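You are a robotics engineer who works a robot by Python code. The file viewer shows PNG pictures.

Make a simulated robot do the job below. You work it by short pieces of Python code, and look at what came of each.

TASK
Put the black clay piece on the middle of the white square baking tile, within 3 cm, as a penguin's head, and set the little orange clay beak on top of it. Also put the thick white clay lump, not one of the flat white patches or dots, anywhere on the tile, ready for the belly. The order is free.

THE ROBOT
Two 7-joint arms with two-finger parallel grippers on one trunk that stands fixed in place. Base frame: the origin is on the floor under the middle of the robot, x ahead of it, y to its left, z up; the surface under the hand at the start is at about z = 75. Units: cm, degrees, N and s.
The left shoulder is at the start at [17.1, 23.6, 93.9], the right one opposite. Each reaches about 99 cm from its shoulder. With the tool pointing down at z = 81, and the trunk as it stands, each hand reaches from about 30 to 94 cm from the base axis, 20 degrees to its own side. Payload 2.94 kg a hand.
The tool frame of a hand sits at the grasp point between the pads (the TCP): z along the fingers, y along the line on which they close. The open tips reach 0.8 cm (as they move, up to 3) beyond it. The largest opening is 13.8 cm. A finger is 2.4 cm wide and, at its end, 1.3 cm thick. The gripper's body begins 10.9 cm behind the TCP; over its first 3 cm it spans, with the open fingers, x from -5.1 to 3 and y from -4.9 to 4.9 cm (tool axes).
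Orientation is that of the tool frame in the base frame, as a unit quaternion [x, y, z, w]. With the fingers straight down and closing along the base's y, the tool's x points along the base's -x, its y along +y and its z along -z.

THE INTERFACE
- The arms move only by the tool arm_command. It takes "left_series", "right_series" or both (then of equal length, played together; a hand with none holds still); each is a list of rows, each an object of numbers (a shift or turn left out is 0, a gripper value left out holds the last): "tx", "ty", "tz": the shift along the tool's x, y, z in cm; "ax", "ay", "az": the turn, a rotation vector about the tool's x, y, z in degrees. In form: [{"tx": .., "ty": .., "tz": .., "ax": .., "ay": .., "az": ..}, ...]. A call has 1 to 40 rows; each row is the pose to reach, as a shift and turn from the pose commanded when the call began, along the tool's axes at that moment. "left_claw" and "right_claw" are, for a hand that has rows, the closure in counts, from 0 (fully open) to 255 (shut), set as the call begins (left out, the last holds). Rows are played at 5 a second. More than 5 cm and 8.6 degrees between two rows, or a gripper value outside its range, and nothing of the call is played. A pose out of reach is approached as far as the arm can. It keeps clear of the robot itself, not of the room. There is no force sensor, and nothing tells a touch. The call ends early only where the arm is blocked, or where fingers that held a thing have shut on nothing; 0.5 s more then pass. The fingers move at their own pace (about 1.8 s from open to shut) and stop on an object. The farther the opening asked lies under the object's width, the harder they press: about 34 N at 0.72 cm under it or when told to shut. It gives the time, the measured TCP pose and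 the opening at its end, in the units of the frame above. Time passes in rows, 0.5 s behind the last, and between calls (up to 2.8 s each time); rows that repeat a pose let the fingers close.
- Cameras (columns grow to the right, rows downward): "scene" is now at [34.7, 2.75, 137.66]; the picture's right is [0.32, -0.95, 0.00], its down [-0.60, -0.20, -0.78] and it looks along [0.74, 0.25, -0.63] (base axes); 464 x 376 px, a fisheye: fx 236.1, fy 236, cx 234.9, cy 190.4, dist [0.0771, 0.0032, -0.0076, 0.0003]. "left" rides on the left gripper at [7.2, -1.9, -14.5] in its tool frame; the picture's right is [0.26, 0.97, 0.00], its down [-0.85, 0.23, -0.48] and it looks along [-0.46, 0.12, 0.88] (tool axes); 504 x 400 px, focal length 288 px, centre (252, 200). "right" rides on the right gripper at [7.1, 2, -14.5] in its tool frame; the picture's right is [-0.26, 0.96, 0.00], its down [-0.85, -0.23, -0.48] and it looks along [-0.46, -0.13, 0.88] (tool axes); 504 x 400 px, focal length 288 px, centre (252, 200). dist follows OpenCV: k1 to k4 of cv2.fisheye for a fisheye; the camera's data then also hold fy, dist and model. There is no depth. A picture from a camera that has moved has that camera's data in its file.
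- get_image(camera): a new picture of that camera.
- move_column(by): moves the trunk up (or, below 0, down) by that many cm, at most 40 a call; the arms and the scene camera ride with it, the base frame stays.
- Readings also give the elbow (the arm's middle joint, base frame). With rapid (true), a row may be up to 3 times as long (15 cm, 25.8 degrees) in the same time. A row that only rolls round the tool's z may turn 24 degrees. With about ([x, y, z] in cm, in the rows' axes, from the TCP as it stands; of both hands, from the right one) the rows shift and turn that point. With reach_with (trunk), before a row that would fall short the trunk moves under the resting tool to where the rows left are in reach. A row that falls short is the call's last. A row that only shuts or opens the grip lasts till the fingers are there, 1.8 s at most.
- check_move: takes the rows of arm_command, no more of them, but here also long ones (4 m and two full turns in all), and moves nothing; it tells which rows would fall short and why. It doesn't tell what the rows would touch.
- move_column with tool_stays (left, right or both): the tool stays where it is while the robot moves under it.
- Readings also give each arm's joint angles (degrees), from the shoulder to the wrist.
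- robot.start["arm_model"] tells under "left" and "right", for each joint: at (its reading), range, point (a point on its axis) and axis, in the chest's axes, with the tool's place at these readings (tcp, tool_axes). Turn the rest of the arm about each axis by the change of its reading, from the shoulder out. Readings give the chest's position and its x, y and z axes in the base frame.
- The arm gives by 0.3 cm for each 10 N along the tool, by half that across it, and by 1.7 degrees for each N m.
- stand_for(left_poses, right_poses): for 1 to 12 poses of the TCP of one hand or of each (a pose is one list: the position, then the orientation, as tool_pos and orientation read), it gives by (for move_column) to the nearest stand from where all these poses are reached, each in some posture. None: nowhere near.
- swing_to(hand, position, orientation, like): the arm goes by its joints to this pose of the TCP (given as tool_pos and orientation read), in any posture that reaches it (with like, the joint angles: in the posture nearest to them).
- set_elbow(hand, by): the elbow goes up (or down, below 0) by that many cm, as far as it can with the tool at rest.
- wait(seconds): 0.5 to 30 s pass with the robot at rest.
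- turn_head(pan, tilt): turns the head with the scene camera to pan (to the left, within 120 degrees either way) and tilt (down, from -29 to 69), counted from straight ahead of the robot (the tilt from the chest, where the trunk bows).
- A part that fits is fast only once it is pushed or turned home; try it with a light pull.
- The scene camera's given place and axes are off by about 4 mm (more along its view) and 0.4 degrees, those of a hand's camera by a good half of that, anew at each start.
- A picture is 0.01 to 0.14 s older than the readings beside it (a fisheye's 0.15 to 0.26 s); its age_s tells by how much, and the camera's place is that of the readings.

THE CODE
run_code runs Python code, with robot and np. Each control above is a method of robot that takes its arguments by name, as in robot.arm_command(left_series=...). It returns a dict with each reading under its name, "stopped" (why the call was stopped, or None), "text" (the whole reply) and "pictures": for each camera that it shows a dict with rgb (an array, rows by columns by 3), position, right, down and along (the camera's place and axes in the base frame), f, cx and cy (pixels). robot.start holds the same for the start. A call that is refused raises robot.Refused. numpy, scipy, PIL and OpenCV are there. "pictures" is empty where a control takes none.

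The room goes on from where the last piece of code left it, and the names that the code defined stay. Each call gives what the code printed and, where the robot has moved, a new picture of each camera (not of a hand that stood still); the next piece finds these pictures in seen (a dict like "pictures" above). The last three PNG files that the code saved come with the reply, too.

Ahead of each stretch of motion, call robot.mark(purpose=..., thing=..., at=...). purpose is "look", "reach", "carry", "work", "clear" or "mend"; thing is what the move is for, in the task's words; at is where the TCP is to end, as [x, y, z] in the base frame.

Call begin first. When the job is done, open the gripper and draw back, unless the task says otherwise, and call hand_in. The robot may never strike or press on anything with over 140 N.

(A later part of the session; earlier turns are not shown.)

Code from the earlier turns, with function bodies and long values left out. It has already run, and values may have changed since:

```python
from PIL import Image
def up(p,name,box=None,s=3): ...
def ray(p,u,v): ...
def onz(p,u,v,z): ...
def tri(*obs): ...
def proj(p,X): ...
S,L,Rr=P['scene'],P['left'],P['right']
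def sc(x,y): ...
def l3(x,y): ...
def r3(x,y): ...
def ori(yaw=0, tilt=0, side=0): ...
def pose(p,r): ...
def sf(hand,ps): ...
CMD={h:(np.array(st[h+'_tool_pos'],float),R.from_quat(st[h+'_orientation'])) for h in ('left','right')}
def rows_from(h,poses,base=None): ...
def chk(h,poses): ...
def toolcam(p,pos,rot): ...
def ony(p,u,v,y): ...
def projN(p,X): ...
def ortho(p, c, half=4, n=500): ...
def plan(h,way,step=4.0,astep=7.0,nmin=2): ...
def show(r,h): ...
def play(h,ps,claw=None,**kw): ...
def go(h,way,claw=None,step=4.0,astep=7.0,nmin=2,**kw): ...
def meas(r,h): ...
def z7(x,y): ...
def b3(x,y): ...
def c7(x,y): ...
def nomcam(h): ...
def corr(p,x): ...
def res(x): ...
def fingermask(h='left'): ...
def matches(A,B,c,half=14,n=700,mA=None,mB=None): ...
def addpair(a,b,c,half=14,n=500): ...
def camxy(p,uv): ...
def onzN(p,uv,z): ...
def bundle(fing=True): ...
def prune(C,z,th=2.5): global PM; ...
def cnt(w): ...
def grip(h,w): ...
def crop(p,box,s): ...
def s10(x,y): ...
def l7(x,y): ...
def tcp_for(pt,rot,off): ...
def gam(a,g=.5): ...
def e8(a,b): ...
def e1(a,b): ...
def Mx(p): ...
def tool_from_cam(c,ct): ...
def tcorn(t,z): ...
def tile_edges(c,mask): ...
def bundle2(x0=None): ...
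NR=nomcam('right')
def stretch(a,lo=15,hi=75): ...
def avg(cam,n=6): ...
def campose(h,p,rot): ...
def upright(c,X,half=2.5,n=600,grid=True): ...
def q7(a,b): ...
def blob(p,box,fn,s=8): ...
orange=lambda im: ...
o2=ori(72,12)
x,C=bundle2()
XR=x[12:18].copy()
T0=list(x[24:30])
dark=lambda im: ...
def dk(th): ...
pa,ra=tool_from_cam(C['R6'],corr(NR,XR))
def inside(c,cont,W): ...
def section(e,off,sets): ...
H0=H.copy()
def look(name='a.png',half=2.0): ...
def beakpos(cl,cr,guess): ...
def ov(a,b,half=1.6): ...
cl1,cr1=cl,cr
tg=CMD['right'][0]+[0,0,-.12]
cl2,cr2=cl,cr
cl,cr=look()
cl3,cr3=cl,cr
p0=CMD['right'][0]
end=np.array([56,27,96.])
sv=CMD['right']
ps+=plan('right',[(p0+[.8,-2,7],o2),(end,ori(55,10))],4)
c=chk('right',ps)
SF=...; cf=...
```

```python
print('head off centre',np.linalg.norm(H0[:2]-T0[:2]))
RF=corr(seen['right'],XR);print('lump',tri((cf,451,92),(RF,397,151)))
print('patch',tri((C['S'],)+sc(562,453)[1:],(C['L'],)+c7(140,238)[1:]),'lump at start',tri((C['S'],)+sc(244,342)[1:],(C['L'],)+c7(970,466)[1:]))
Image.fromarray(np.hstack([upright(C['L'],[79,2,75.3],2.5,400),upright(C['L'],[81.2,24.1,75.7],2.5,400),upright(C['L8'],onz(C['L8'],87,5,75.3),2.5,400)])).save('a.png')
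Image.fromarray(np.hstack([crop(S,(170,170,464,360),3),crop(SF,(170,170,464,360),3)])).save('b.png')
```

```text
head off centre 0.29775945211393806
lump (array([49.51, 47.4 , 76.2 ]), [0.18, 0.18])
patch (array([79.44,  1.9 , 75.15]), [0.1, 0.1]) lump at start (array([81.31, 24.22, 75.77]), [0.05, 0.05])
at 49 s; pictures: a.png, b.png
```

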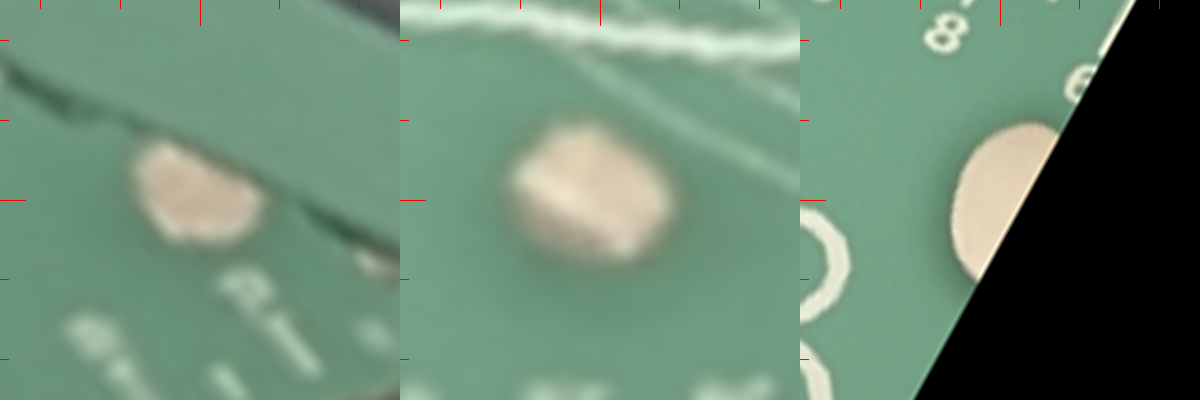

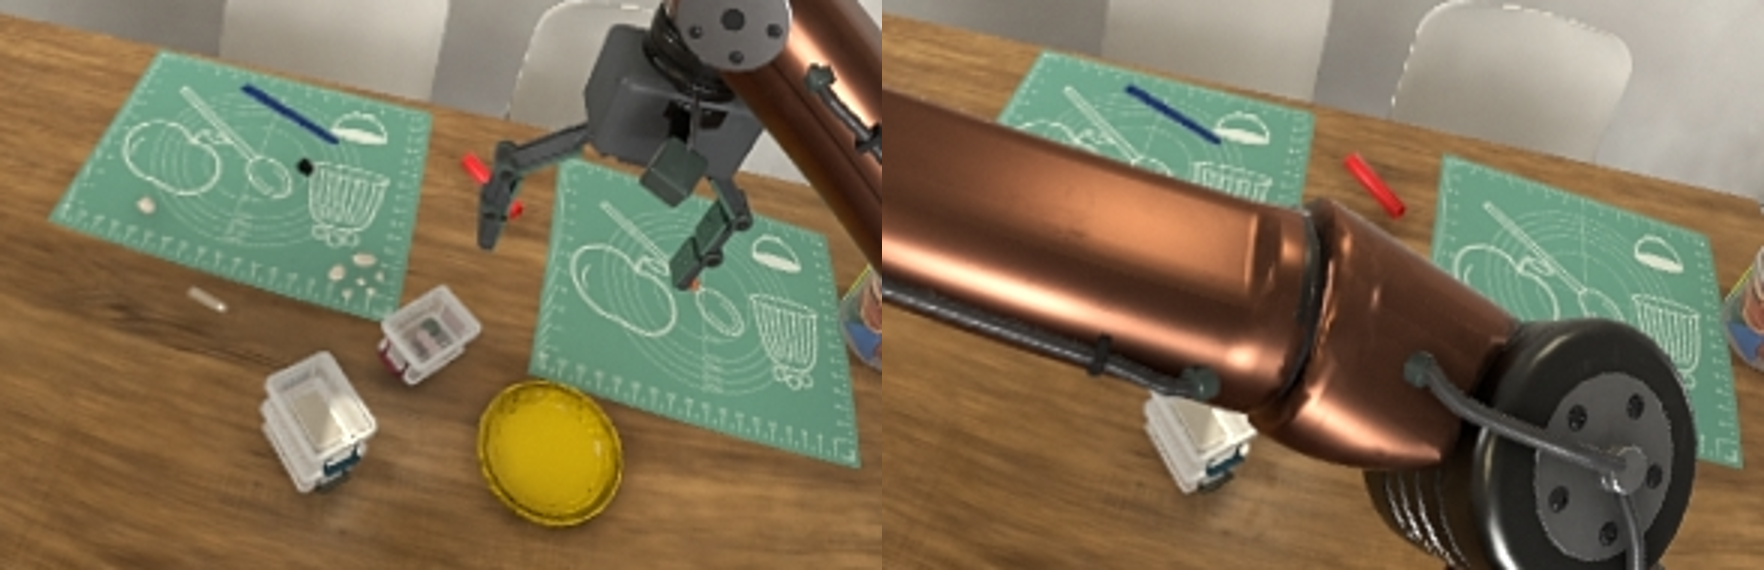

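Request:
hand_in()

```text
Handed in.
```

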